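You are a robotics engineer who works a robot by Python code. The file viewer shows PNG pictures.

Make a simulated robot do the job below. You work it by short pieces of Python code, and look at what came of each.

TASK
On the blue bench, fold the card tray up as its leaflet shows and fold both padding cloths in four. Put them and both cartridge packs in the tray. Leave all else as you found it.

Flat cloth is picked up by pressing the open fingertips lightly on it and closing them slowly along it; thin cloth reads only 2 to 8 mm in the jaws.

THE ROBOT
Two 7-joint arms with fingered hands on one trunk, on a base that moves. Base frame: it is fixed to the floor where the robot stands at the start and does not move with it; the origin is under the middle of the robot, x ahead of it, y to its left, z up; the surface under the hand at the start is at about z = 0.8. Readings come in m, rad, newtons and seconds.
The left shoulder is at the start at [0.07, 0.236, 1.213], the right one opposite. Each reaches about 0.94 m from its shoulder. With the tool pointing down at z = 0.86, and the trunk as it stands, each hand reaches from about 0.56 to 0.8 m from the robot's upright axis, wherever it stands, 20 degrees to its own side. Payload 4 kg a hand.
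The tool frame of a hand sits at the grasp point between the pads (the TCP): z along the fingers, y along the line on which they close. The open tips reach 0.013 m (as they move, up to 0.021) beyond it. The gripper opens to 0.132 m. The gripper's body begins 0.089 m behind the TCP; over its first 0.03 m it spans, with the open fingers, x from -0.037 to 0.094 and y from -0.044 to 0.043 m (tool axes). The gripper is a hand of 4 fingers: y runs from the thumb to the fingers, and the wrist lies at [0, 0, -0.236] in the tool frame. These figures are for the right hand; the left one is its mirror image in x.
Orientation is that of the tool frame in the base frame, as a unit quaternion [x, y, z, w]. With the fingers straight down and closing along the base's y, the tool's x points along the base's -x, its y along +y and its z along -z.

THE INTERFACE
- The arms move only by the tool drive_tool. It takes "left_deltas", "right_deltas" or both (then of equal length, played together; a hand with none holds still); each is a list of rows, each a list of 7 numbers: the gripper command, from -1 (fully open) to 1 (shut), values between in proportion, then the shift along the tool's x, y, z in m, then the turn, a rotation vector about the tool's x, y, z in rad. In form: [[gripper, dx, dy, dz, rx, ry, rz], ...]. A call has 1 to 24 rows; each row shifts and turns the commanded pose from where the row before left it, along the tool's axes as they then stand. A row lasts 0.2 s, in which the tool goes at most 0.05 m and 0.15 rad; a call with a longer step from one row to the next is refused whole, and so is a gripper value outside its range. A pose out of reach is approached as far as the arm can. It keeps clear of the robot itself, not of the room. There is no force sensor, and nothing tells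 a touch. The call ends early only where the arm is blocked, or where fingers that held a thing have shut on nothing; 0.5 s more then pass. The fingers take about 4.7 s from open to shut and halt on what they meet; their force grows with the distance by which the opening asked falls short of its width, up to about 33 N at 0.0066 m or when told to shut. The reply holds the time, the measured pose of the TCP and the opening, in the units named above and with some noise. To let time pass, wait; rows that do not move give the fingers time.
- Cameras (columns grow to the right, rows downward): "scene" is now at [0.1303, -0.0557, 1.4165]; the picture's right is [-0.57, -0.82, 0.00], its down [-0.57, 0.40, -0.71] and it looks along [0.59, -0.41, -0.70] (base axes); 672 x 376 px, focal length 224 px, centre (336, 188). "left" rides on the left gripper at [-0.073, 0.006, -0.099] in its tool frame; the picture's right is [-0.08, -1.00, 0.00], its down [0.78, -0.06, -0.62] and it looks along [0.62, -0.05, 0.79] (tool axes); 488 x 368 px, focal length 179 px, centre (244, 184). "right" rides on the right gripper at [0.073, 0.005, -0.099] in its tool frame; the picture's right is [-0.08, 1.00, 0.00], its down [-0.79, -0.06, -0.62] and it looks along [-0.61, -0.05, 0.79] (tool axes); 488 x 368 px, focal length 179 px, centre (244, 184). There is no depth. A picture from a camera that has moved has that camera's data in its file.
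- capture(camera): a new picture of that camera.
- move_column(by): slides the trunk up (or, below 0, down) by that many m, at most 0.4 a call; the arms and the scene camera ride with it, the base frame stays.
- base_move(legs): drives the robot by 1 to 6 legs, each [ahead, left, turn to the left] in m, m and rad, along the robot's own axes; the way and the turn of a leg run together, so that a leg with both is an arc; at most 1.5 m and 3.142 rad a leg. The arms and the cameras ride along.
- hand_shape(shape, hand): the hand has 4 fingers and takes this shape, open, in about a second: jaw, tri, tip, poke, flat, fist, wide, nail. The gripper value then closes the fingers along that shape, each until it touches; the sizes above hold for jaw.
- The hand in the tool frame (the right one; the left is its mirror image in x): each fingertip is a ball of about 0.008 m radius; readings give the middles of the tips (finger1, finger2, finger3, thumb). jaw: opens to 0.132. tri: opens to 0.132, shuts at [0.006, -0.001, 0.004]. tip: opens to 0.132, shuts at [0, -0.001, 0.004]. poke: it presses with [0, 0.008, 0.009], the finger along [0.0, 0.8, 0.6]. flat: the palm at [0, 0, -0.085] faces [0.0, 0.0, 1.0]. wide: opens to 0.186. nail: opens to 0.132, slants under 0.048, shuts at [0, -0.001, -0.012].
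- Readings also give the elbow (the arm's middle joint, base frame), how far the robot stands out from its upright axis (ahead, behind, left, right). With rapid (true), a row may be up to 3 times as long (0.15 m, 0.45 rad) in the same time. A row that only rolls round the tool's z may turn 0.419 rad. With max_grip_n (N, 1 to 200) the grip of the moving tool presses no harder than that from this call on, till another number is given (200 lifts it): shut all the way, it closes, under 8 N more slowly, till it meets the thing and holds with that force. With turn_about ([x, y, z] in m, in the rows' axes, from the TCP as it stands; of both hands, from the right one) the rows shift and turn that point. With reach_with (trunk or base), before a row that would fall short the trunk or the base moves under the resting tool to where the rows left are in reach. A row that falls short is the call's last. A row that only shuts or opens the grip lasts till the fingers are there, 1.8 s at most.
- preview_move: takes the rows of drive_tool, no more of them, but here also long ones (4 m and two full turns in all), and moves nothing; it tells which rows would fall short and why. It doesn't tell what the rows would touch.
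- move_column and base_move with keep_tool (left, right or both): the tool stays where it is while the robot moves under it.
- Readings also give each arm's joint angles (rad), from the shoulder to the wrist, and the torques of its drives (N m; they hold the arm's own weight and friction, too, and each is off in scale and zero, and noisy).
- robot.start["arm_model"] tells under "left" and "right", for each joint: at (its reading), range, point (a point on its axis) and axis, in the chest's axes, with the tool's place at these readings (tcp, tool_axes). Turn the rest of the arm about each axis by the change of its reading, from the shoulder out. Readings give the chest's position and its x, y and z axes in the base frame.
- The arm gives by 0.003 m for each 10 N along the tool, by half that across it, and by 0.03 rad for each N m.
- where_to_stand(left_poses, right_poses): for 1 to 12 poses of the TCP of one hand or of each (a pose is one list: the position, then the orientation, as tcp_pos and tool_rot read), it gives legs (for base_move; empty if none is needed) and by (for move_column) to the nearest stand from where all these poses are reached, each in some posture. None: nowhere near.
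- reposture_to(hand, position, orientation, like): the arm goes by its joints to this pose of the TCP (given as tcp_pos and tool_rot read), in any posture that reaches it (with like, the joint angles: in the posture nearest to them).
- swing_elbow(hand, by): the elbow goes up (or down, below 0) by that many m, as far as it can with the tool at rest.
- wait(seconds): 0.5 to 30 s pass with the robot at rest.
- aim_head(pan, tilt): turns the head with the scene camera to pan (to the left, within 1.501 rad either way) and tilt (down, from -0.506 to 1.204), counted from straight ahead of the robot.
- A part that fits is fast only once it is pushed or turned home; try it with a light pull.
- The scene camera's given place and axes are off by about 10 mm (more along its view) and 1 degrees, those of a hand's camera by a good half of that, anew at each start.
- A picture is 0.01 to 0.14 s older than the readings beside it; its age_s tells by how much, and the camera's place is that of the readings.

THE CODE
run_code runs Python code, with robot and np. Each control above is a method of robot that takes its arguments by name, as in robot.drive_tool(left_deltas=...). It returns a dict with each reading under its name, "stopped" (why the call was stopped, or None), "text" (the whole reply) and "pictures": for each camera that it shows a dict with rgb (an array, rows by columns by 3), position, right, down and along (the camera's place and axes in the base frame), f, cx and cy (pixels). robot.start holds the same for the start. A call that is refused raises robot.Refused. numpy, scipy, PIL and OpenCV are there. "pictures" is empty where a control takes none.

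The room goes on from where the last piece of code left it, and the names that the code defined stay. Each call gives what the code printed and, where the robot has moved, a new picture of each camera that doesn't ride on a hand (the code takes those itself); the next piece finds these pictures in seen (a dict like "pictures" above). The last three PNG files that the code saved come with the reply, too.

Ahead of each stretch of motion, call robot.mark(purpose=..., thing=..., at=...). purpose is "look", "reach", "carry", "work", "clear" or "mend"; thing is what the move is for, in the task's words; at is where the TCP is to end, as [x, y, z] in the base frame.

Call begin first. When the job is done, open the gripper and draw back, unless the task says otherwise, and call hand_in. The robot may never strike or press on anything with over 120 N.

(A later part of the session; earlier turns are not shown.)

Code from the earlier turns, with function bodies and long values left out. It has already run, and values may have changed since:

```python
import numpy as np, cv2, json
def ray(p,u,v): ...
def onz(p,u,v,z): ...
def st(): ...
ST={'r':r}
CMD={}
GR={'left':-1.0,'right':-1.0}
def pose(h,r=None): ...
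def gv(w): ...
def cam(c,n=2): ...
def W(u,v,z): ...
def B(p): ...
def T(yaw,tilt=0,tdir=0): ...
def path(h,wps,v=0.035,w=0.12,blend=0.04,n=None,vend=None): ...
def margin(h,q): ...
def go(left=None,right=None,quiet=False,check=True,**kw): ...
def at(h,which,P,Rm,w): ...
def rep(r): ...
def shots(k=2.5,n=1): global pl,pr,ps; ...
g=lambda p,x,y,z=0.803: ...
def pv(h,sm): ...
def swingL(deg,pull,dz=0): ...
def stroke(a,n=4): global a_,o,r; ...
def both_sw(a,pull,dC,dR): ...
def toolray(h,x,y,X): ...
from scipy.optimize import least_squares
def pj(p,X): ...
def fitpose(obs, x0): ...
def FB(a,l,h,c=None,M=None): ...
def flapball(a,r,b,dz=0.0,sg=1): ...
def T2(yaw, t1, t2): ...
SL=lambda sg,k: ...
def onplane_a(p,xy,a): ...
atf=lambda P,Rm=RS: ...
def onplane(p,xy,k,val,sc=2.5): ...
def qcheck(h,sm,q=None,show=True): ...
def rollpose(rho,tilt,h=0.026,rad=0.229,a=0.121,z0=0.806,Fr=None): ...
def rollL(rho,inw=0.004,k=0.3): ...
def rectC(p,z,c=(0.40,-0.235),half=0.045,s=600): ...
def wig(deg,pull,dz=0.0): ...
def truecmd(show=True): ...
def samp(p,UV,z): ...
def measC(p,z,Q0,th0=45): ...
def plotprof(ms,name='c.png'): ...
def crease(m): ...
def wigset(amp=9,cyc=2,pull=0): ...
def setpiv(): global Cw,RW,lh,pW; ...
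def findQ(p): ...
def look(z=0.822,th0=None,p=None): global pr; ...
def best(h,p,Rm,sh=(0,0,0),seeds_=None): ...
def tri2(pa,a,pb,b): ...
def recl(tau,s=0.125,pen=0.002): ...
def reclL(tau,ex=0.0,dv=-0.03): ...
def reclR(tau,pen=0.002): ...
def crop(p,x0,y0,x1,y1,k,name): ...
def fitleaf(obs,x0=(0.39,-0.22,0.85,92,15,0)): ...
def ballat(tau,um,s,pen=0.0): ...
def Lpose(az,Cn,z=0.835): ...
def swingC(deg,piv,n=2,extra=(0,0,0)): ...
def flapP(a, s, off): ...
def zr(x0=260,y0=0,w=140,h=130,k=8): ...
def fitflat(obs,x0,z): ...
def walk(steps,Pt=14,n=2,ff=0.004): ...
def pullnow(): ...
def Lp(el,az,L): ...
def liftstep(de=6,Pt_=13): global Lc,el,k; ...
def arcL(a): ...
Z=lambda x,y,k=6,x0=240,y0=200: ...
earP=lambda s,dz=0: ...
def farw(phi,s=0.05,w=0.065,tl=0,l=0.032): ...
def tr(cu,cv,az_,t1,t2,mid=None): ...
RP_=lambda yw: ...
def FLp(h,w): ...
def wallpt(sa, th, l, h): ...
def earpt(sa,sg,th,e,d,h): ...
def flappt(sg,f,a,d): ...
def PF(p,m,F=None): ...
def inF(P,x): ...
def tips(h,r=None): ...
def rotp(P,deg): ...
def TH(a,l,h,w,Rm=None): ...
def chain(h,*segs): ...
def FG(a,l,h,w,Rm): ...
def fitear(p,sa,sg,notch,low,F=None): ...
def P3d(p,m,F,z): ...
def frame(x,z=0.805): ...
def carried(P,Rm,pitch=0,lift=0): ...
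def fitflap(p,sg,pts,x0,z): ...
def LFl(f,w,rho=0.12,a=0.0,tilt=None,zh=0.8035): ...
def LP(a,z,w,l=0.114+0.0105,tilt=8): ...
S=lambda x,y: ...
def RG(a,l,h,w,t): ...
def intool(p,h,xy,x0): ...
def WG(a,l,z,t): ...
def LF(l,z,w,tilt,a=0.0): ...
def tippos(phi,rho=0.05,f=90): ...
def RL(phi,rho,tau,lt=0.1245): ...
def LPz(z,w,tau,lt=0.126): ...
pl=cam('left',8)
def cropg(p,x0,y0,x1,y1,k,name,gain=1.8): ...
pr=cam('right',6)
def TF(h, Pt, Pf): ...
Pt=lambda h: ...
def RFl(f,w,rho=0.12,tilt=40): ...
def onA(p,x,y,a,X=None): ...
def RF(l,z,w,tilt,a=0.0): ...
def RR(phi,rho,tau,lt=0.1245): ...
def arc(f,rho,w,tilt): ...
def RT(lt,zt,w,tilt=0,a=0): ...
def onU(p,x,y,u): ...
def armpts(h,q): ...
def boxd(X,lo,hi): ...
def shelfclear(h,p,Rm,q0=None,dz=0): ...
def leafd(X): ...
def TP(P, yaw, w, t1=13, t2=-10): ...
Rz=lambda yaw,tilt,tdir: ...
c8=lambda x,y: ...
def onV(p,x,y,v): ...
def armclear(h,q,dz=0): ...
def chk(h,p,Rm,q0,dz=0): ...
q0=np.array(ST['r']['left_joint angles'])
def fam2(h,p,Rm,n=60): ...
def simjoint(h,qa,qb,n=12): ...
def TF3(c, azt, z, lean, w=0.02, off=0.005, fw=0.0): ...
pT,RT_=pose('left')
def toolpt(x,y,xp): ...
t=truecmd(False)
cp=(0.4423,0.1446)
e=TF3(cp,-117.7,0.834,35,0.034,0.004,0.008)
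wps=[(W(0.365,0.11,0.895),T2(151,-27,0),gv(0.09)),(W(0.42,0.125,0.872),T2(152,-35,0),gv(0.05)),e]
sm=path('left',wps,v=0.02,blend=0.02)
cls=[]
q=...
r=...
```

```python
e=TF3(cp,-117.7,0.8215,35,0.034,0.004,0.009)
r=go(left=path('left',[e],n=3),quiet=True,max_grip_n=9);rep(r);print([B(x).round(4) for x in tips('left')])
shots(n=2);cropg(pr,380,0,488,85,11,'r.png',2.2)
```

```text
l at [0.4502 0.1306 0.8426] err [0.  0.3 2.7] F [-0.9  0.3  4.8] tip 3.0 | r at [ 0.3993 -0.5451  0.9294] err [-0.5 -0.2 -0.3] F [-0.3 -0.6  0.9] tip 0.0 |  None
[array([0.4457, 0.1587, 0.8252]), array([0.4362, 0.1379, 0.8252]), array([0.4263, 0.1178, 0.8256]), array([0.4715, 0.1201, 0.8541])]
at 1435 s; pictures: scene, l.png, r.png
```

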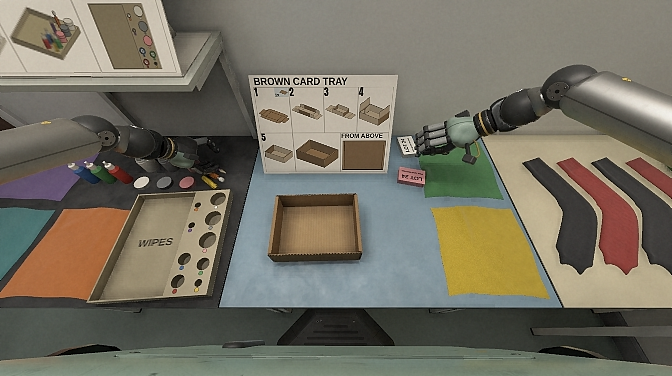

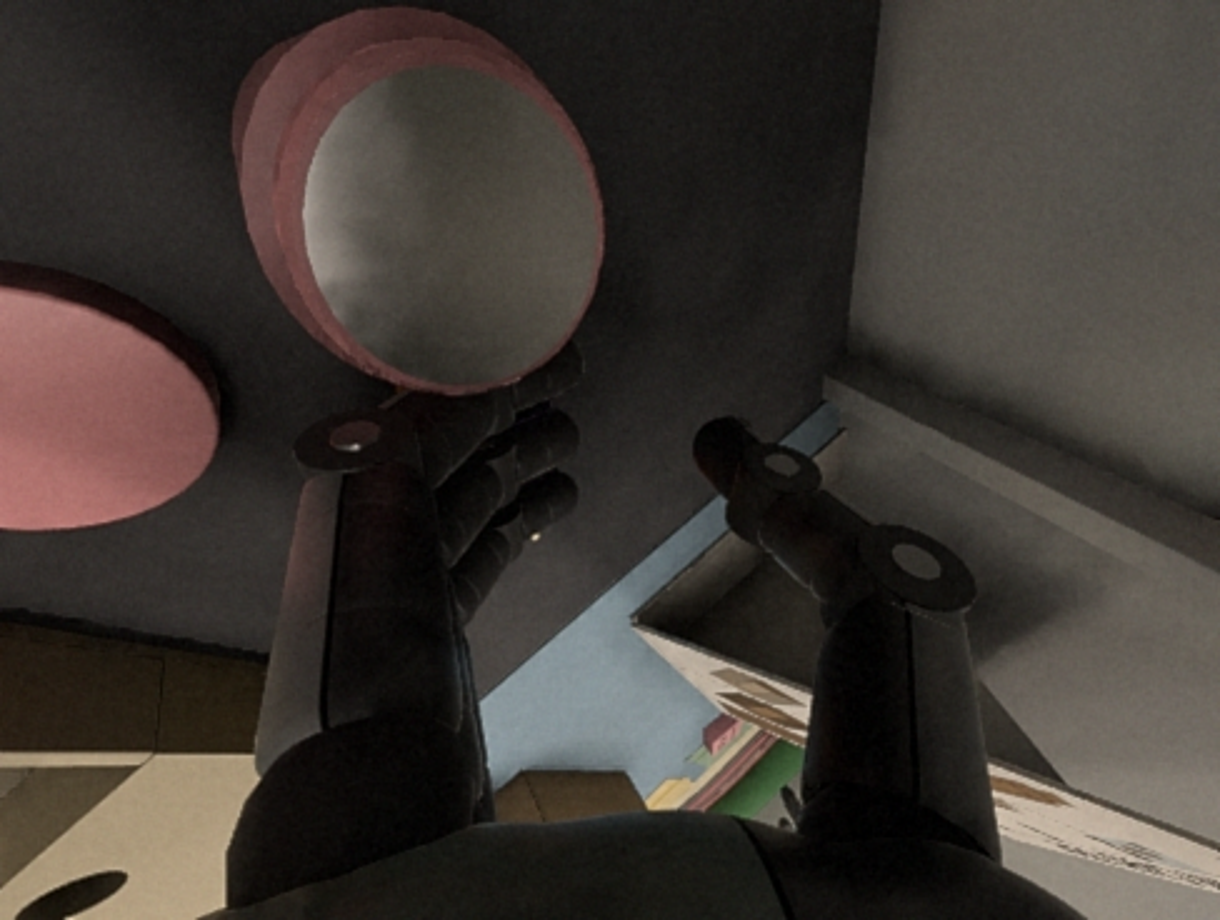

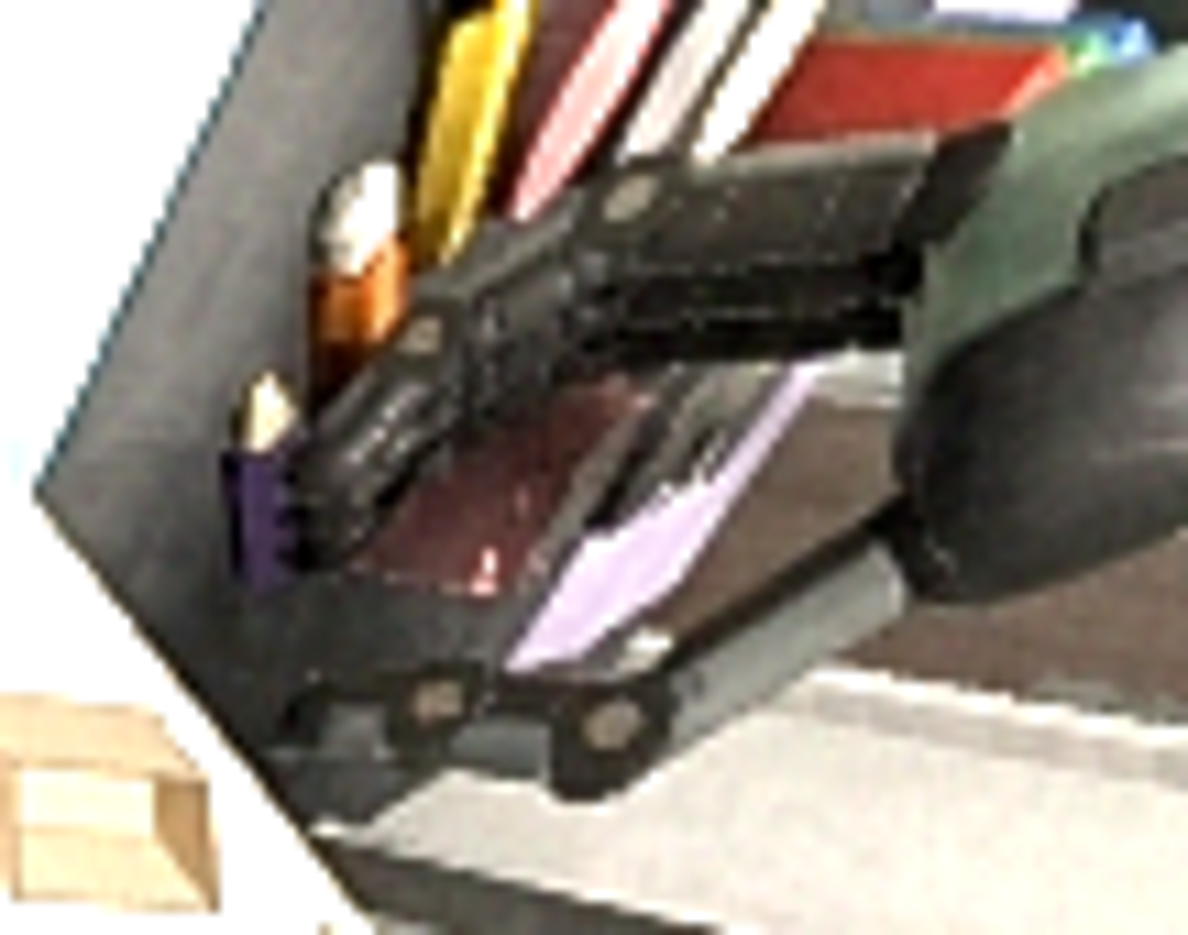

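```python
wps=[TF3((0.441,0.124),-106,0.8225,35,0.034,0.004,0.009),TF3((0.452,0.102),-90,0.8225,35,0.034,0.004,0.009)]
sm=path('left',wps,v=0.007,w=0.06,blend=0.01);print(len(sm))
r=go(left=sm,quiet=True);rep(r);print([B(x).round(4) for x in tips('left')],armclear('left',np.array(r['left_joint angles']))[0])
shots(n=2);cropg(pr,380,0,488,85,11,'r.png',2.2);cropg(pl,0,0,488,368,2,'l.png',2.2);ps=cam('scene',3);cropg(ps,160,130,260,210,10,'s.png',1.6)
```

```text
11
l at [0.4658 0.0931 0.8415] err [0.2 0.1 0.6] F [ 1.5 -0.6 -1.8] tip 2.6 | r at [ 0.3999 -0.5453  0.9293] err [ 0.2 -0.4 -0.4] F [-0.1 -0.4  0.5] tip 0.0 |  None
[array([0.4482, 0.1164, 0.8225]), array([0.4478, 0.0929, 0.8231]), array([0.448 , 0.0704, 0.8226]), array([0.4895, 0.0938, 0.8531])] 0.035
at 1438 s; pictures: scene, r.png, l.png, s.png
```

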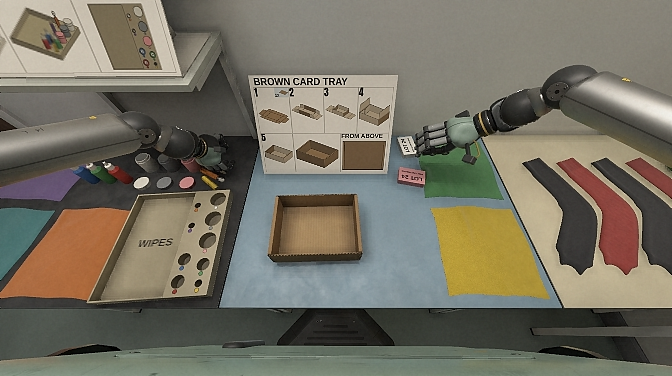

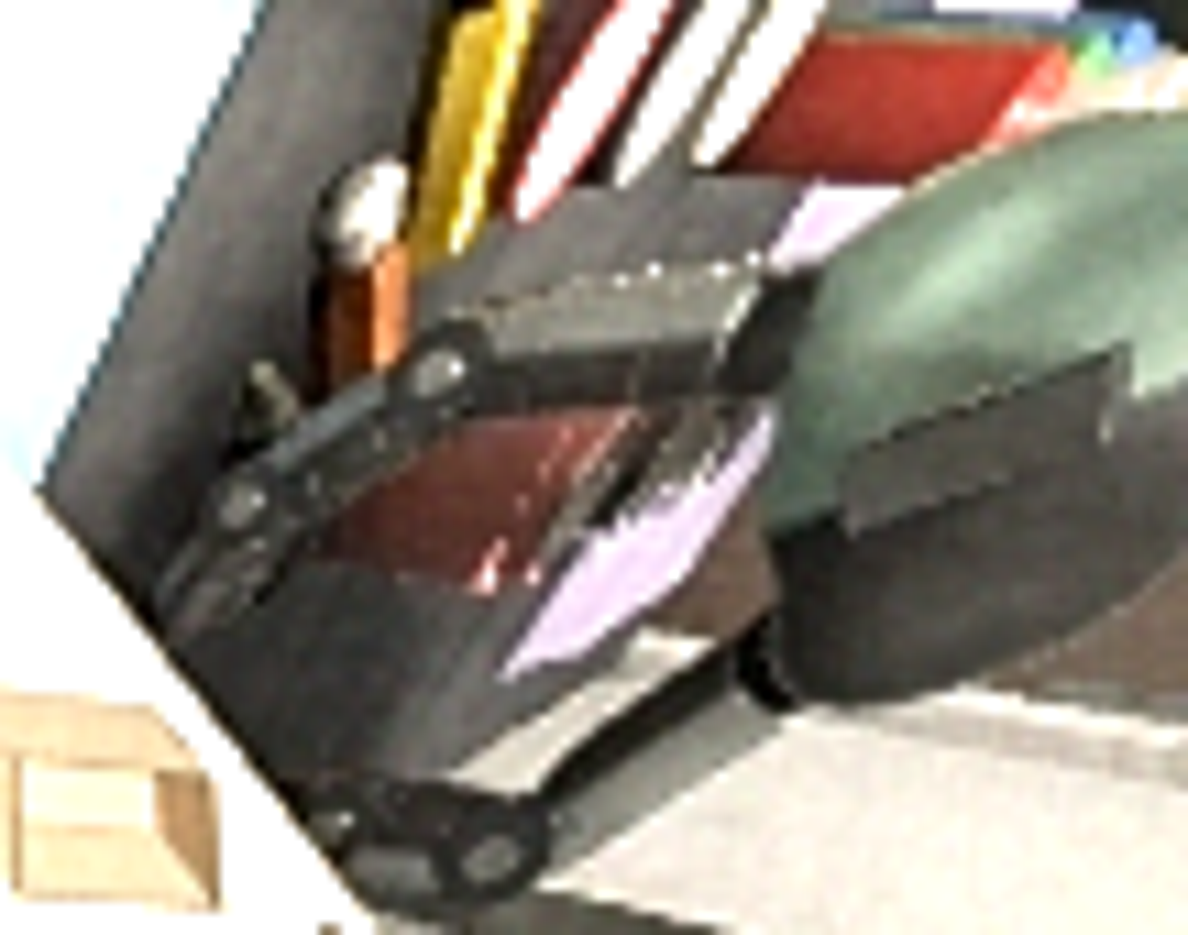

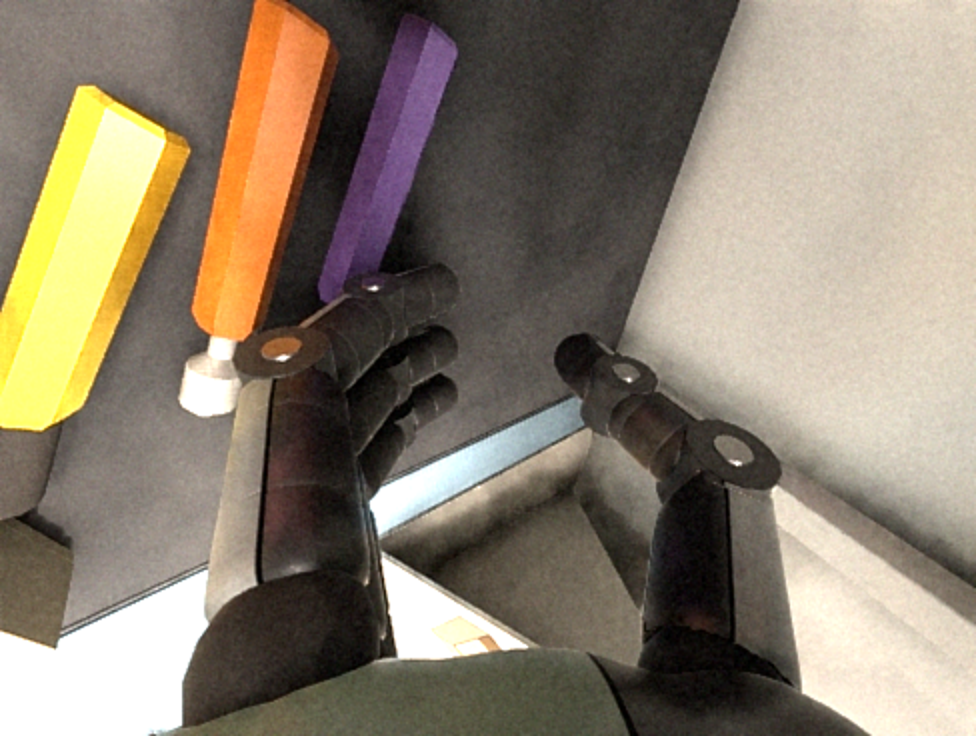

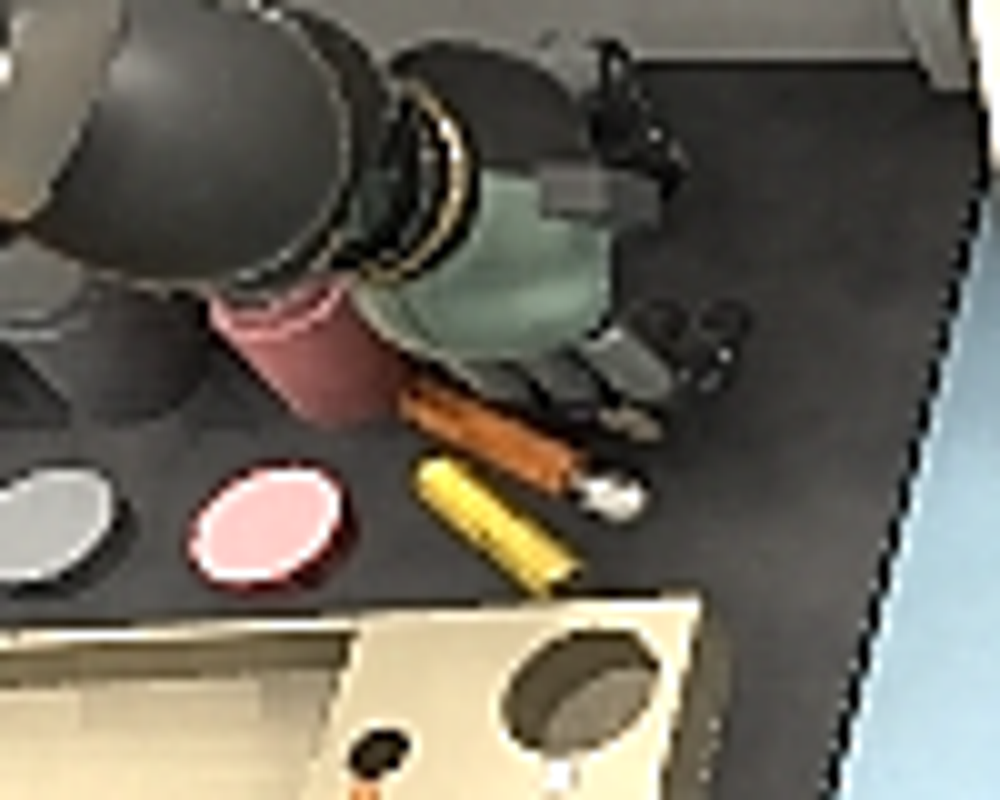

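```python
z=0.809
gg=lambda x,y,zz=z:B(onz(pl,x/2,y/2,zz))
for n,a,b in (('yellow',(132,112),(42,412)),('orange',(295,28),(228,325)),('purple',(430,32),(345,295))):
    A=gg(*a);Bb=gg(*b);print(n,A.round(4),Bb.round(4),np.degrees(np.arctan2(*(Bb-A)[[1,0]])).round(1))
for P_,yaw,lean,laz in (((0.44,0.10,0.865),332,38,10),((0.44,0.10,0.865),332,42,20)):
    print(P_,yaw,lean,laz);fam2('left',W(*P_),T(yaw,lean,laz),n=120)
```

```text
yellow [0.3928 0.1615 0.809 ] [0.3503 0.1015 0.809 ] -125.3
orange [0.4258 0.1766 0.809 ] [0.3927 0.1135 0.809 ] -117.7
purple [0.4572 0.179  0.809 ] [0.4247 0.1151 0.809 ] -117.0
(0.44, 0.1, 0.865) 332 38 10
   [ 0.24  0.    0.38  1.81 -0.28 -1.38 -0.6 ] m 0.41 elbow [-0.02 -0.04  0.92] j5 [0.23 0.07 1.02] 0.072
   [ 0.25 -0.04  0.36  1.82 -0.01 -1.39 -0.86] m 0.36 elbow [-0.01 -0.05  0.92] j5 [0.23 0.05 1.02] 0.072
   [ 0.24  0.09  0.38  1.79 -0.63 -1.36 -0.22] m 0.49 elbow [-0.02 -0.01  0.92] j5 [0.23 0.1  1.02] 0.072
   [ 0.26 -0.07  0.35  1.82  0.19 -1.38 -1.06] m 0.33 elbow [-0.01 -0.06  0.92] j5 [0.24 0.03 1.02] 0.072
   [ 0.25  0.18  0.35  1.77 -0.85 -1.32  0.05] m 0.58 elbow [-0.01  0.02  0.93] j5 [0.23 0.11 1.03] 0.071
   [ 0.31 -0.13  0.34  1.8   0.53 -1.37 -1.41] m 0.28 elbow [ 0.01 -0.08  0.93] j5 [0.25 0.01 1.03] 0.072
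   [ 0.26  0.27  0.3   1.75 -0.99 -1.28  0.26] m 0.48 elbow [-0.01  0.05  0.93] j5 [0.24 0.13 1.04] 0.071
   [ 0.39 -0.2   0.38  1.77  0.82 -1.33 -1.75] m 0.21 elbow [ 0.03 -0.1   0.94] j5 [0.27 0.   1.04] 0.071
   [ 0.27  0.36  0.22  1.74 -1.06 -1.22  0.43] m 0.41 elbow [-0.01  0.08  0.94] j5 [0.24 0.13 1.05] 0.072
   [ 0.42 -0.22  0.4   1.76  0.9  -1.31 -1.86] m 0.18 elbow [ 0.04 -0.11  0.95] j5 [ 0.28 -0.    1.05] 0.071
   [ 0.27  0.41  0.18  1.73 -1.08 -1.19  0.51] m 0.38 elbow [-0.01  0.1   0.95] j5 [0.25 0.13 1.06] 0.072
   [ 0.47 -0.27  0.46  1.75  0.99 -1.28 -2.01] m 0.14 elbow [ 0.05 -0.13  0.96] j5 [ 0.28 -0.    1.06] 0.071
   [ 0.58 -0.37  0.61  1.73  1.09 -1.19 -2.27] m 0.03 elbow [ 0.08 -0.16  0.99] j5 [0.29 0.   1.08] 0.054
   [ 0.31  0.63 -0.05  1.73 -1.1  -1.05  0.8 ] m 0.36 elbow [-0.01  0.16  0.99] j5 [0.26 0.14 1.08] 0.071
   [ 0.44  0.88 -0.39  1.74 -1.03 -0.88  1.06] m 0.44 elbow [-0.    0.21  1.05] j5 [0.26 0.13 1.1 ] 0.064
   [ 0.58  0.99 -0.64  1.75 -0.96 -0.8   1.18] m 0.51 elbow [0.01 0.23 1.09] j5 [0.27 0.12 1.1 ] 0.059
   [ 0.95  1.12 -1.18  1.77 -0.84 -0.68  1.37] m 0.63 elbow [0.03 0.25 1.15] j5 [0.27 0.11 1.11] 0.053
   [ 1.18  1.13 -1.48  1.78 -0.77 -0.63  1.45] m 0.69 elbow [0.04 0.25 1.18] j5 [0.27 0.11 1.12] 0.051
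   [ 1.55  1.1  -1.97  1.79 -0.66 -0.56  1.58] m 0.60 elbow [0.06 0.25 1.23] j5 [0.27 0.1  1.12] 0.049
   [ 1.81  1.01 -2.33  1.8  -0.55 -0.51  1.71] m 0.23 elbow [0.08 0.23 1.27] j5 [0.27 0.1  1.12] 0.047
   [ 1.78 -0.37  2.29  1.79  0.64 -0.55  2.93] m 0.03 elbow [ 0.2  -0.15  1.3 ] j5 [0.29 0.06 1.13] 0.03
   [ 1.93  0.92 -2.53  1.8  -0.47 -0.48  1.8 ] m 0.03 elbow [0.09 0.22 1.3 ] j5 [0.27 0.09 1.12] 0.046
   [-1.12  2.33  0.42  1.81 -0.37 -0.45  1.9 ] m 0.03 elbow [0.11 0.19 1.33] j5 [0.27 0.09 1.12] 0.046
   [ 1.9  -0.23  2.49  1.8   0.5  -0.49  2.78] m 0.07 elbow [ 0.2  -0.11  1.34] j5 [0.28 0.06 1.13] 0.034
   [-1.05  2.54  0.17  1.82 -0.2  -0.41  2.07] m 0.03 elbow [0.14 0.15 1.37] j5 [0.27 0.08 1.13] 0.045
(0.44, 0.1, 0.865) 332 42 20
   [ 0.18  0.09  0.11  1.84  0.38 -1.29 -0.98] m 0.49 elbow [-0.04 -0.01  0.91] j5 [0.23 0.01 1.01] 0.083
   [ 0.15  0.19  0.09  1.84  0.09 -1.3  -0.64] m 0.59 elbow [-0.05  0.02  0.92] j5 [0.22 0.04 1.01] 0.083
   [ 0.23 -0.02  0.15  1.82  0.62 -1.25 -1.32] m 0.38 elbow [-0.02 -0.05  0.92] j5 [ 0.24 -0.01  1.01] 0.083
   [ 0.15  0.21  0.09  1.85  0.03 -1.3  -0.58] m 0.61 elbow [-0.05  0.03  0.92] j5 [0.22 0.04 1.01] 0.083
   [ 0.23 -0.04  0.16  1.82  0.65 -1.25 -1.36] m 0.36 elbow [-0.02 -0.06  0.92] j5 [ 0.24 -0.01  1.02] 0.083
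   [ 0.15  0.27  0.08  1.84 -0.17 -1.3  -0.34] m 0.67 elbow [-0.05  0.05  0.92] j5 [0.22 0.06 1.01] 0.083
   [ 0.31 -0.18  0.26  1.8   0.81 -1.18 -1.67] m 0.22 elbow [ 0.01 -0.1   0.93] j5 [ 0.26 -0.02  1.03] 0.083
   [ 0.16  0.4   0.05  1.83 -0.48 -1.28  0.05] m 0.68 elbow [-0.04  0.09  0.94] j5 [0.22 0.08 1.03] 0.083
   [ 0.37 -0.27  0.36  1.79  0.87 -1.13 -1.85] m 0.13 elbow [ 0.02 -0.13  0.94] j5 [ 0.26 -0.03  1.04] 0.083
   [ 0.2   0.5  -0.02  1.81 -0.67 -1.24  0.33] m 0.70 elbow [-0.04  0.12  0.96] j5 [0.23 0.1  1.04] 0.083
   [ 0.44 -0.37  0.48  1.79  0.9  -1.07 -2.02] m 0.03 elbow [ 0.04 -0.16  0.96] j5 [ 0.27 -0.03  1.05] 0.083
   [ 0.23  0.59 -0.09  1.8  -0.77 -1.21  0.5 ] m 0.70 elbow [-0.03  0.14  0.97] j5 [0.24 0.1  1.05] 0.083
   [ 0.34  0.77 -0.3   1.79 -0.88 -1.11  0.83] m 0.58 elbow [-0.01  0.19  1.02] j5 [0.25 0.11 1.07] 0.083
   [ 0.49  0.91 -0.55  1.79 -0.91 -1.02  1.06] m 0.56 elbow [0.   0.22 1.06] j5 [0.26 0.1  1.09] 0.074
   [ 0.81  1.05 -1.02  1.79 -0.87 -0.91  1.3 ] m 0.60 elbow [0.03 0.24 1.12] j5 [0.27 0.09 1.1 ] 0.061
   [ 1.03  1.08 -1.31  1.8  -0.83 -0.86  1.41] m 0.63 elbow [0.04 0.24 1.16] j5 [0.27 0.09 1.1 ] 0.056
   [ 1.24  1.08 -1.58  1.8  -0.79 -0.81  1.51] m 0.67 elbow [0.05 0.24 1.19] j5 [0.27 0.08 1.11] 0.053
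   [ 1.48  1.05 -1.9   1.81 -0.74 -0.76  1.62] m 0.67 elbow [0.07 0.24 1.22] j5 [0.27 0.08 1.11] 0.05
   [ 1.72  0.97 -2.23  1.81 -0.67 -0.7   1.75] m 0.33 elbow [0.09 0.22 1.26] j5 [0.27 0.07 1.11] 0.047
   [ 1.88  0.85 -2.49  1.82 -0.58 -0.65  1.88] m 0.07 elbow [0.11 0.2  1.3 ] j5 [0.28 0.06 1.12] 0.046
   [ 1.86 -0.37  2.49  1.84  0.3  -0.54  2.96] m 0.03 elbow [ 0.2  -0.16  1.32] j5 [0.28 0.02 1.11] 0.043
   [-1.12  2.5   0.34  1.83 -0.43 -0.58  2.08] m 0.03 elbow [0.14 0.15 1.34] j5 [0.28 0.05 1.12] 0.044
at 1438 s; pictures: none, as the robot has not moved
```

```python
wps=[(W(0.452,0.095,0.866),T(190,36,2),gv(0.034)),(W(0.44,0.10,0.870),T(260,38,6),gv(0.033)),(W(0.44,0.105,0.866),T(332,38,10),gv(0.032))]
sm=path('left',wps,v=0.02,w=0.14,blend=0.01);print(len(sm),pv('left',sm))
q=np.array(ST['r']['left_joint angles']);cls=[]
for s in sm: q,cl,P,er=chk('left',s[0],s[1],q);cls.append(cl)
print(cls,q.round(2))
if min(cls)>0.015:
    r=go(left=sm,quiet=True);rep(r);print(r['left_joint angles'])
    r=robot.swing_elbow(hand='left',by=-0.29);ST['r']=r;print(r['stopped'],r['left_joint angles'],B(np.array(r['left_elbow'])),armclear('left',np.array(r['left_joint angles']))[0]);truecmd()
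    shots(n=2);ps=cam('scene',2);crop(ps,60,40,300,220,5,'s.png')
```

```text
21 every row is in reach
[0.033, 0.036, 0.038, 0.041, 0.043, 0.045, 0.047, 0.048, 0.05, 0.051, 0.052, 0.052, 0.053, 0.053, 0.053, 0.053, 0.053, 0.052, 0.052, 0.051, 0.051] [ 1.23  1.14 -1.54  1.77 -0.76 -0.62  1.46]
l at [0.4403 0.1055 0.8665] err [0.3 0.5 0.5] F [ 5.5 -1.5 -4.4] tip 2.6 | r at [ 0.3999 -0.5452  0.9293] err [ 0.1 -0.3 -0.4] F [-0.2 -0.5  1.1] tip 0.0 |  None
[1.243, 1.159, -1.553, 1.789, -0.75, -0.609, 1.456]
None [0.271, 0.288, 0.307, 1.744, -1.061, -1.264, 0.33] [-0.011   0.0575  0.9372] 0.07
left true cmd [0.4405 0.1056 0.8661] my cmd [0.44  0.105 0.866] meas [0.4404 0.1048 0.8662]
right true cmd [ 0.4    -0.5456  0.9287] my cmd [ 0.3997 -0.545   0.9297] meas [ 0.4001 -0.5458  0.9287]
at 1446 s; pictures: scene, r.png, l.png, s.png
```

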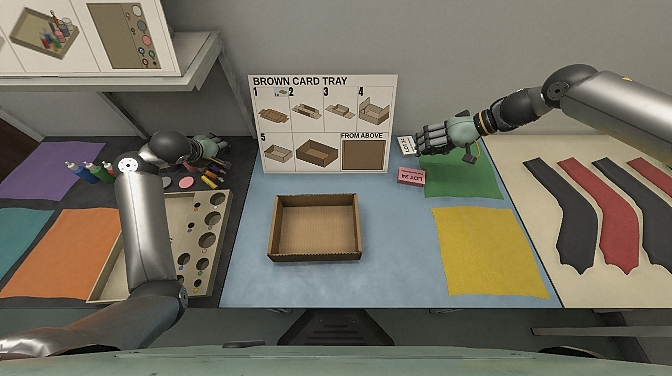

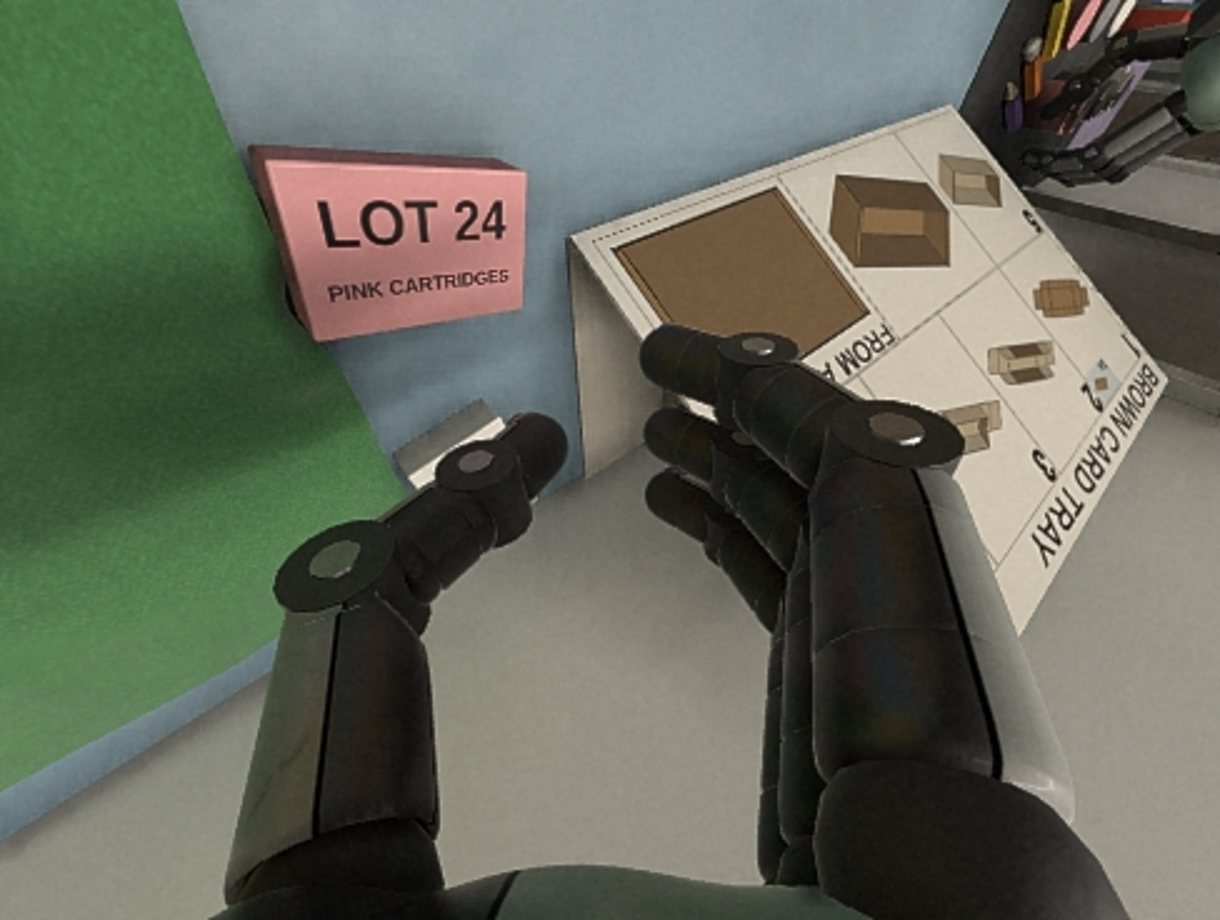

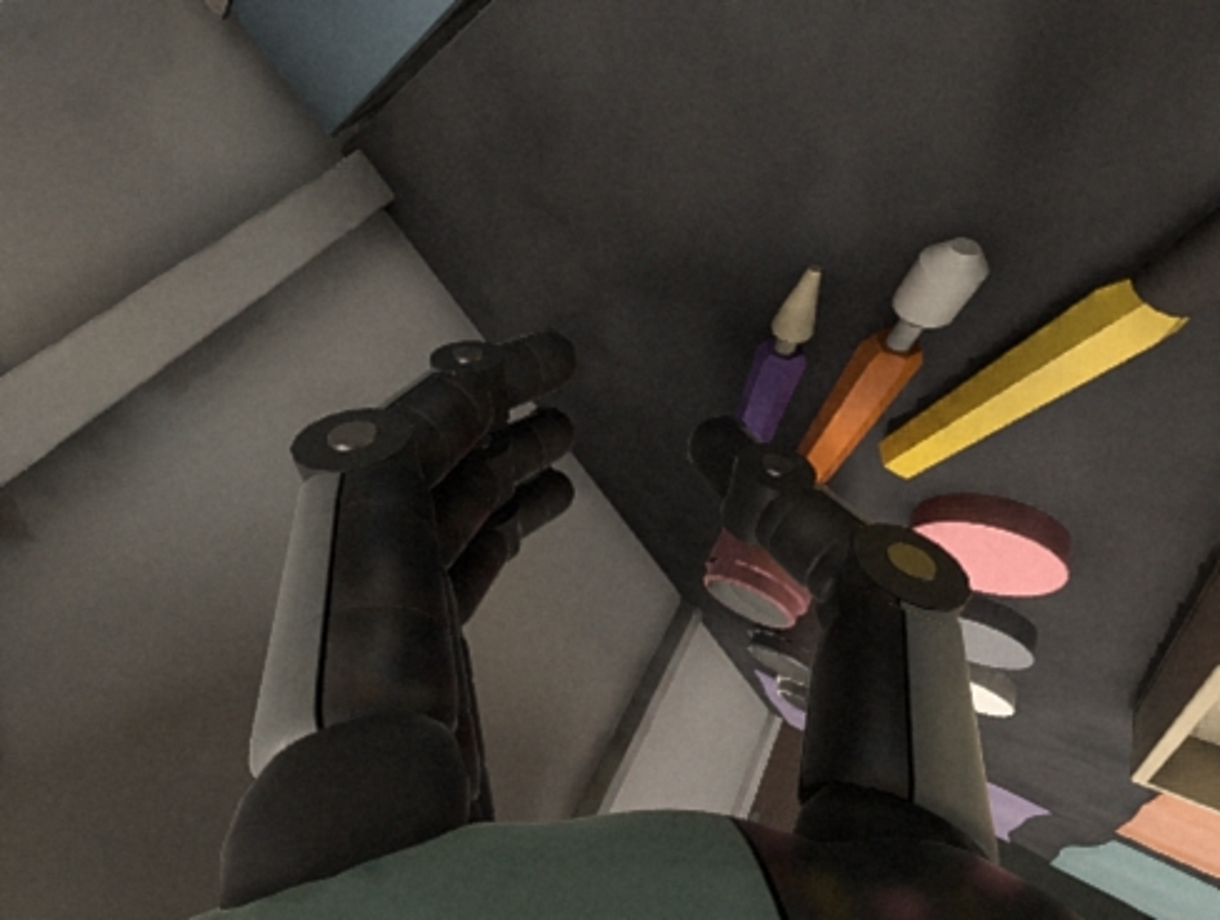

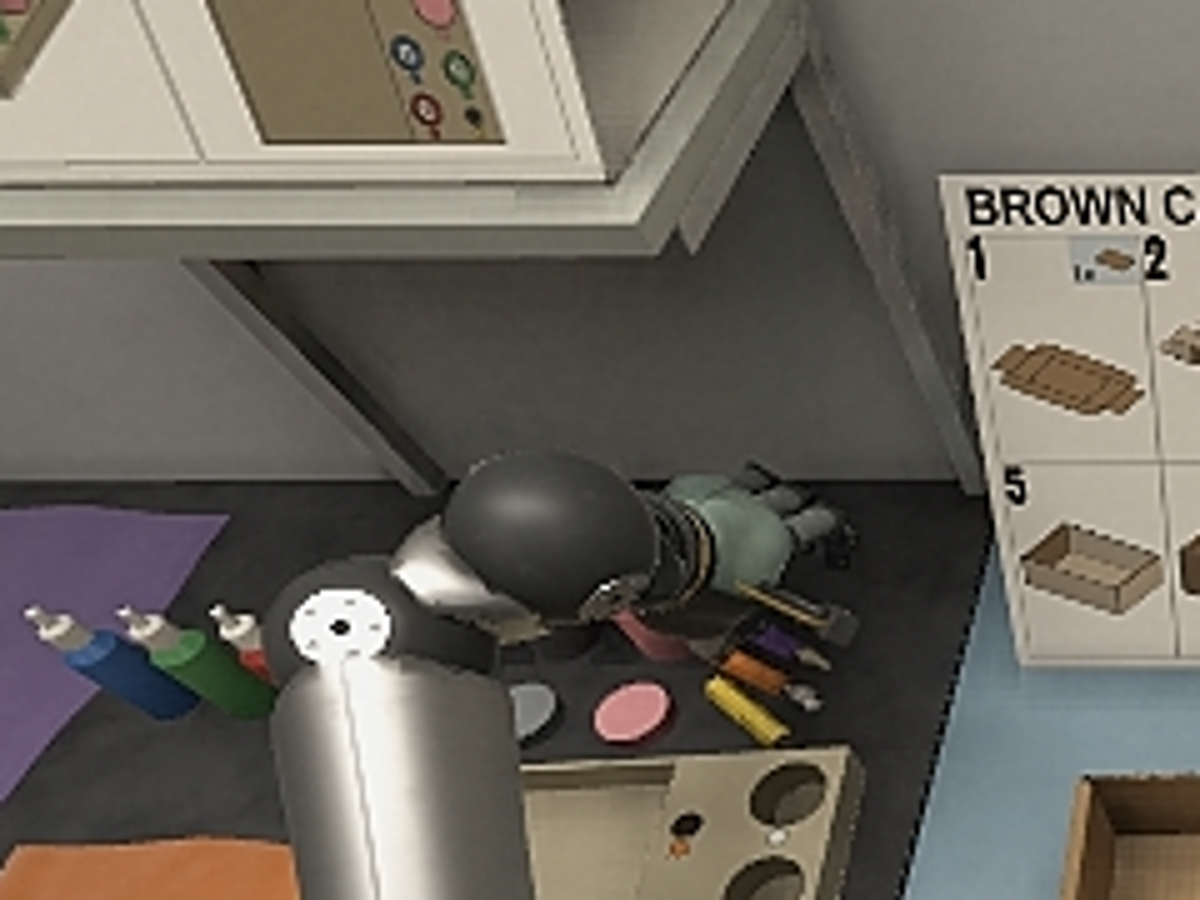

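```python
z=0.809
print('purple front',g(pl,783,355,z).round(4),'tip',g(pl,815,270,z).round(4),'orange front',g(pl,895,350,z).round(4),'head',g(pl,965,248,z).round(4),'yellow',g(pl,1150,300,z).round(4),g(pl,898,452,z).round(4))
def TH(c,azt,z,w,toff,t1=4,fw=0.0):
    # thumb ball toff to the near side of the handle point c, fingers on the far side
    t=np.radians(azt);ax=np.array([np.cos(t),np.sin(t)]);nr=np.array([np.sin(t),-np.cos(t)])
    return at('left','thumb',W(*(np.array(c)+toff*nr+fw*ax),z),T2(azt+90,t1,0),w)
cp=(0.4412,0.147)
e=TH(cp,-117.2,0.830,0.028,0.0145,4,0.006)
wps=[(W(0.44,0.115,0.855),T(332.5,20,-5),gv(0.03)),e]
sm=path('left',wps,v=0.012,w=0.07,blend=0.01);print(len(sm),pv('left',sm))
q=np.array(ST['r']['left_joint angles'])
for s in sm: q,cl,P,er=chk('left',s[0],s[1],q);print(q.round(2),P[4].round(2),cl,round(er,4))
```

```text
purple front [0.4218 0.1182 0.809 ] tip [0.4074 0.0903 0.809 ] orange front [0.3907 0.117  0.809 ] head [0.3765 0.0899 0.809 ] yellow [0.3478 0.1059 0.809 ] [0.3918 0.1601 0.809 ]
11 every row is in reach
[ 0.31  0.26  0.34  1.7  -1.13 -1.3   0.34] [0.25 0.14 1.05] 0.065 0.0001
[ 0.4   0.18  0.45  1.63 -1.29 -1.4   0.36] [0.26 0.15 1.05] 0.054 0.0001
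[ 0.5   0.1   0.58  1.54 -1.44 -1.52  0.36] [0.28 0.16 1.05] 0.044 0.0002
[ 0.58  0.02  0.71  1.48 -1.44 -1.66  0.24] [0.29 0.16 1.04] 0.036 0.0002
[ 0.65 -0.01  0.8   1.41 -1.44 -1.76  0.18] [0.3  0.16 1.04] 0.029 0.0
[ 0.7  -0.    0.83  1.34 -1.41 -1.83  0.14] [0.31 0.17 1.04] 0.027 0.0001
[ 0.73  0.03  0.8   1.25 -1.37 -1.86  0.14] [0.33 0.17 1.04] 0.027 0.0001
[ 0.76  0.08  0.76  1.16 -1.33 -1.88  0.15] [0.34 0.18 1.04] 0.028 0.0001
[ 0.79  0.13  0.71  1.05 -1.29 -1.89  0.15] [0.36 0.18 1.04] 0.03 0.0001
[ 0.81  0.16  0.67  0.97 -1.25 -1.88  0.16] [0.37 0.19 1.04] 0.031 0.0001
[ 0.82  0.18  0.64  0.93 -1.23 -1.87  0.15] [0.37 0.19 1.04] 0.033 0.0
at 1446 s; pictures: scene
```

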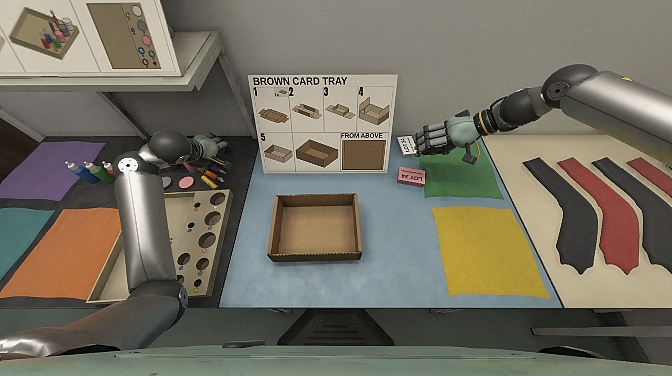

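```python
r=robot.swing_elbow(hand='left',by=-0.02);ST['r']=r;print(r['stopped'],r['left_joint angles'],B(np.array(r['left_elbow'])))
cp=(0.4398,0.148)
e=TH(cp,-117.2,0.830,0.028,0.0145,4,0.006)
wps=[(W(0.44,0.115,0.855),T(332.5,20,-5),gv(0.03)),e]
sm=path('left',wps,v=0.012,w=0.07,blend=0.01);print(len(sm),pv('left',sm))
q=np.array(ST['r']['left_joint angles']);cls=[];ms=[]
for s in sm: q,cl,P,er=chk('left',s[0],s[1],q);cls.append(cl);ms.append(round(margin('left',q),2))
print(cls,ms,q.round(2))
if min(cls)>0.02:
    r=go(left=sm,quiet=True);rep(r);rl0=r;print(r['left_joint angles'],armclear('left',np.array(r['left_joint angles']))[0],[B(x).round(4) for x in tips('left')])
    shots(n=2);ps=cam('scene',2);crop(ps,60,40,300,220,5,'s.png');cropg(pl,200,60,420,260,5,'l.png',1.8)
```

```text
None [0.258, 0.098, 0.422, 1.787, -0.744, -1.356, -0.147] [-0.0121 -0.0036  0.9209]
11 every row is in reach
[0.065, 0.054, 0.044, 0.035, 0.029, 0.027, 0.027, 0.028, 0.03, 0.031, 0.033] [np.float64(0.48), np.float64(0.43), np.float64(0.4), np.float64(0.37), np.float64(0.31), np.float64(0.26), np.float64(0.22), np.float64(0.19), np.float64(0.17), np.float64(0.16), np.float64(0.16)] [ 0.72  0.15  0.54  1.12 -0.74 -1.85 -0.26]
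l at [0.445  0.1387 0.8353] err [ 0.2 -0.1 -0.3] F [  0.8  -3.1 -10.8] tip 3.8 | r at [ 0.4001 -0.5454  0.9288] err [ 0.4 -0.4 -0.9] F [ 0.5  0.6 -0.5] tip 0.0 |  None
[0.714, 0.143, 0.55, 1.141, -0.735, -1.861, -0.283] 0.032 [array([0.4542, 0.1073, 0.8323]), array([0.4645, 0.1288, 0.8317]), array([0.4748, 0.1484, 0.8323]), array([0.423 , 0.1498, 0.8303])]
at 1449 s; pictures: scene, r.png, s.png, l.png
```

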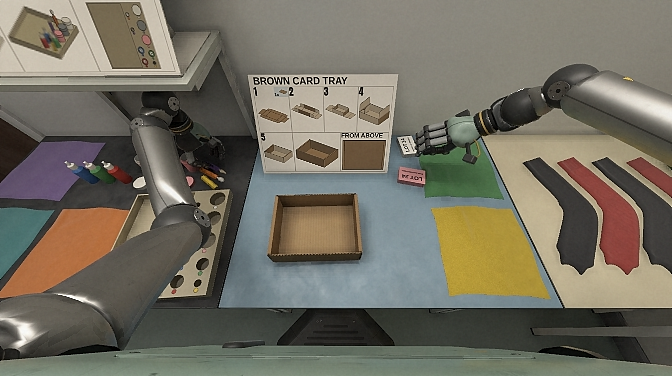

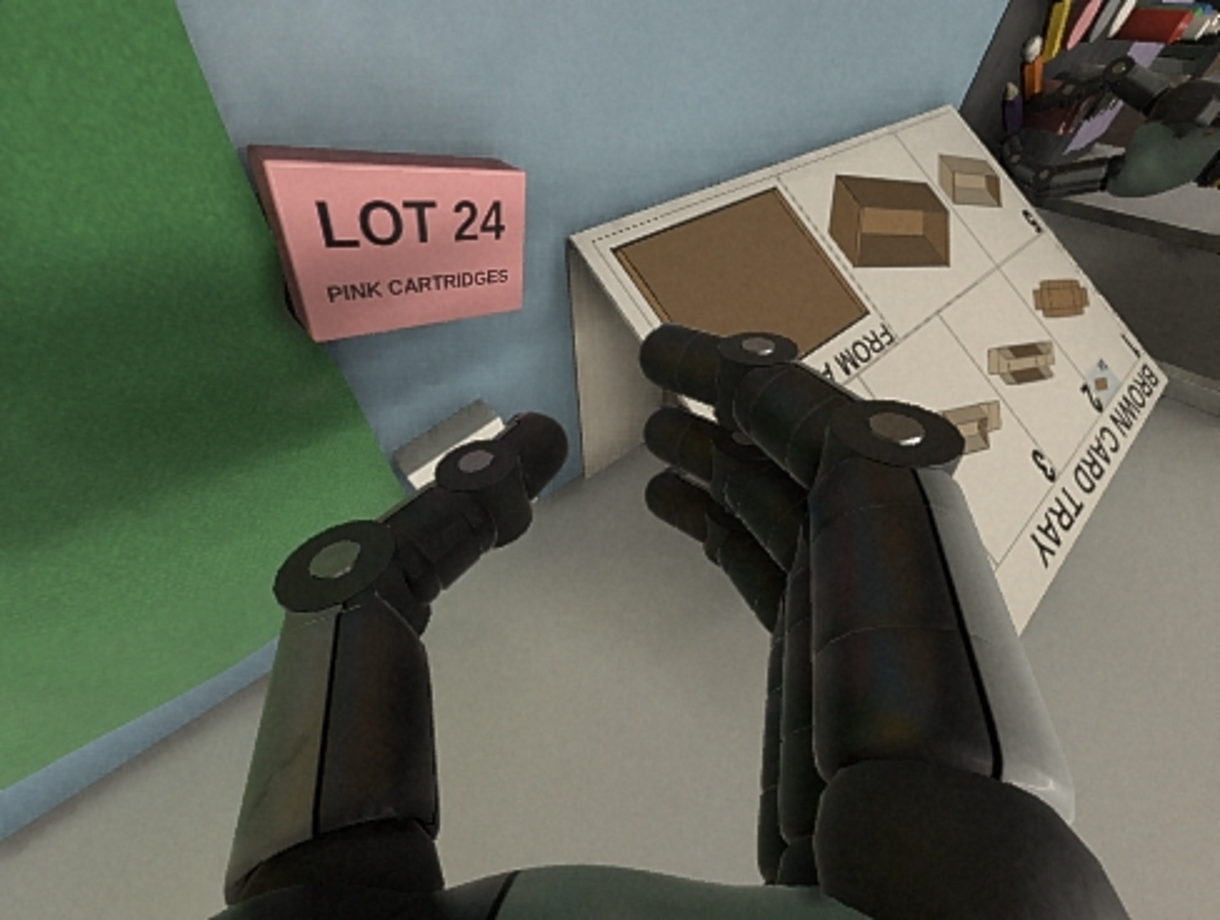

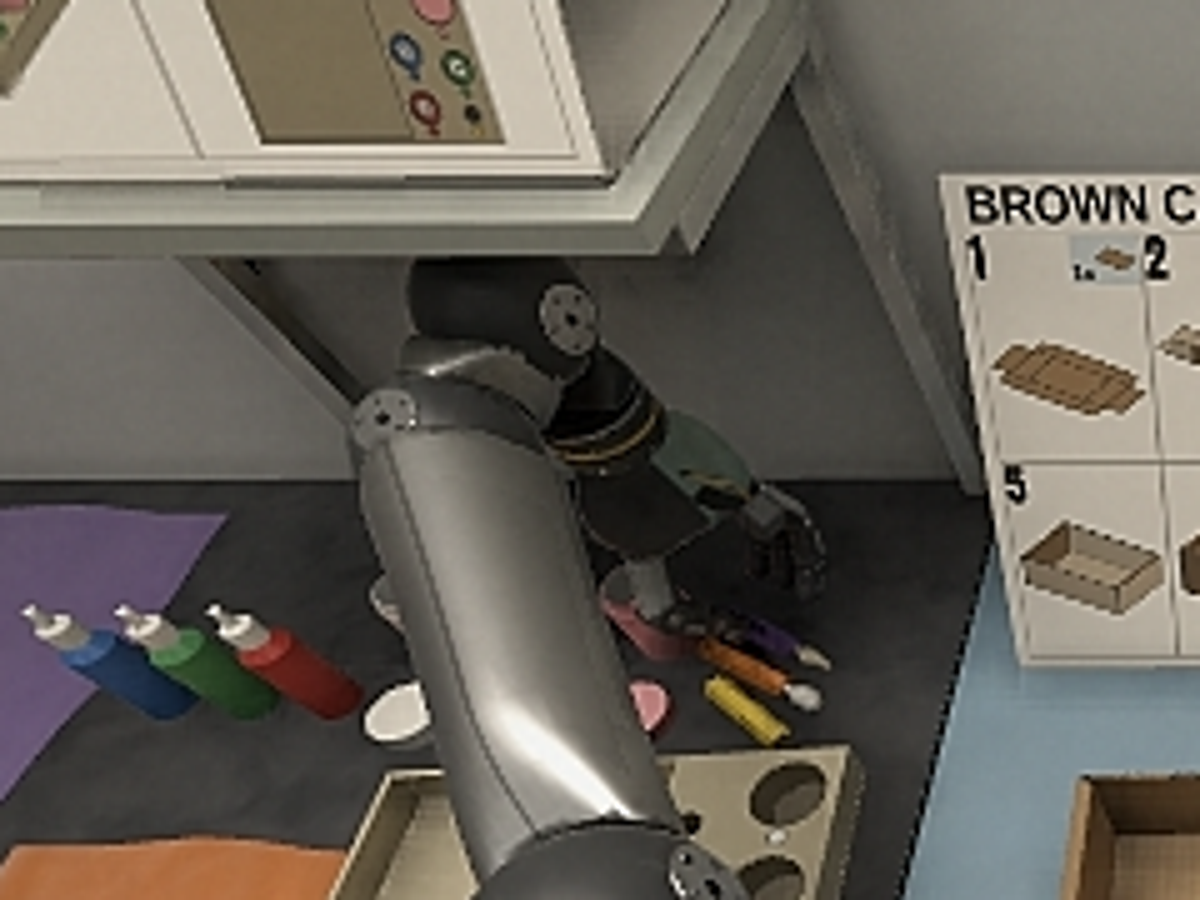

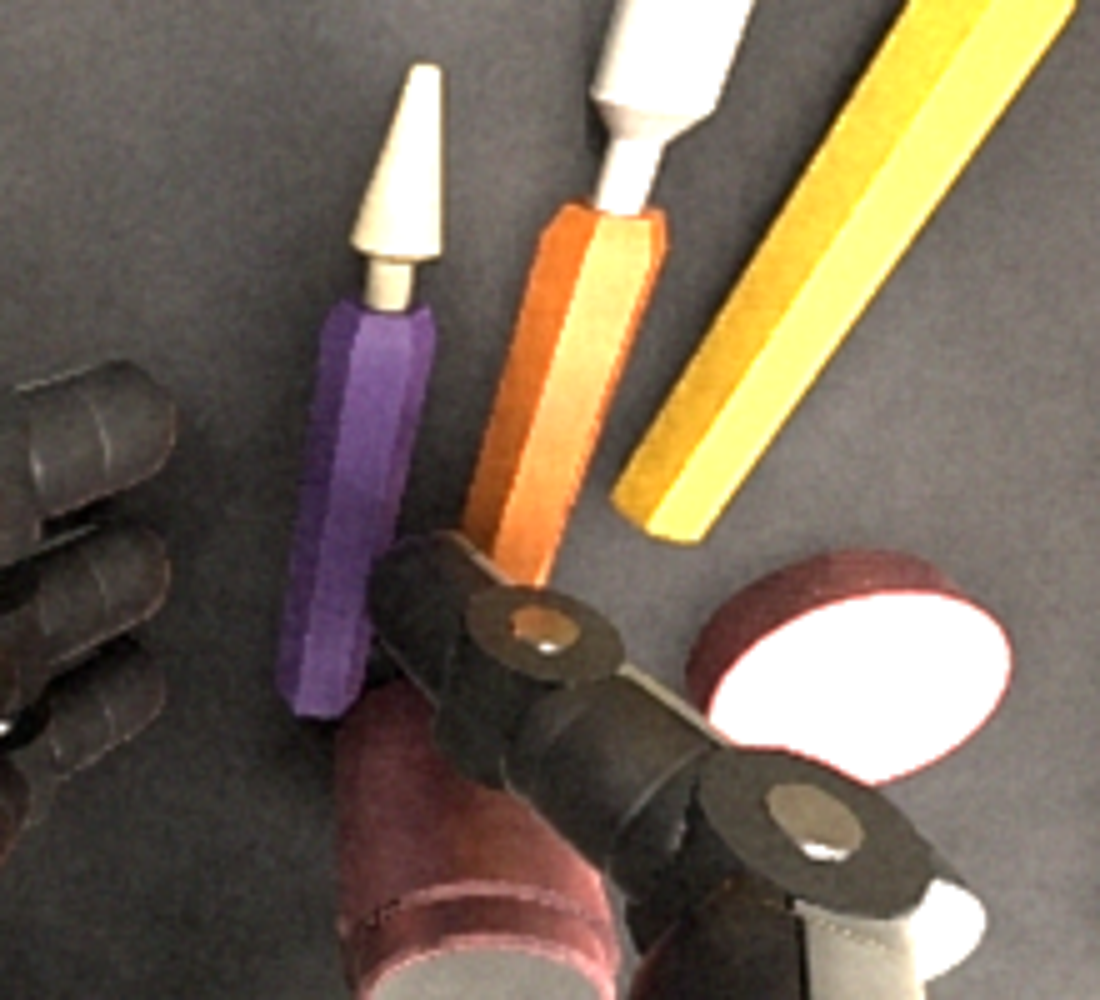

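```python
g5=lambda x,y,zz=0.809:B(onz(pl,200+x/5,60+y/5,zz))
Pa=(g5(320,335)+g5(437,330))/2;Pb=(g5(276,680)+g5(365,680))/2
Oa=(g5(540,240)+g5(668,245))/2;Ob=(g5(467,520)+g5(568,520))/2
for n,A,Bb in (('purple',Pa,Pb),('orange',Oa,Ob)):print(n,A.round(4),Bb.round(4),np.degrees(np.arctan2(*(A-Bb)[[1,0]])).round(1))
print('widths',np.linalg.norm(g5(320,335)-g5(437,330)).round(4),np.linalg.norm(g5(276,680)-g5(365,680)).round(4))
th=B(tips('left')[3])
def lat(X,A,Bb):
    ax=(A-Bb)[:2]/np.linalg.norm((A-Bb)[:2]);nr=np.array([ax[1],-ax[0]]);return np.round([(X-A)[:2]@nr,(X-A)[:2]@ax],4)
print('thumb to purple',lat(th,Pa,Pb),'to orange',lat(th,Oa,Ob),'thumb px',(pj(pl,W(*th))-[200,60])*5)
```

```text
purple [0.4197 0.117  0.809 ] [0.4497 0.1754 0.809 ] -117.2
orange [0.3892 0.1166 0.809 ] [0.4088 0.1541 0.809 ] -117.6
widths 0.0163 0.0165
thumb to purple [ 0.012  -0.0307] to orange [-0.0146 -0.0451] thumb px [434.823  604.9193]
at 1449 s; pictures: none, as the robot has not moved
```

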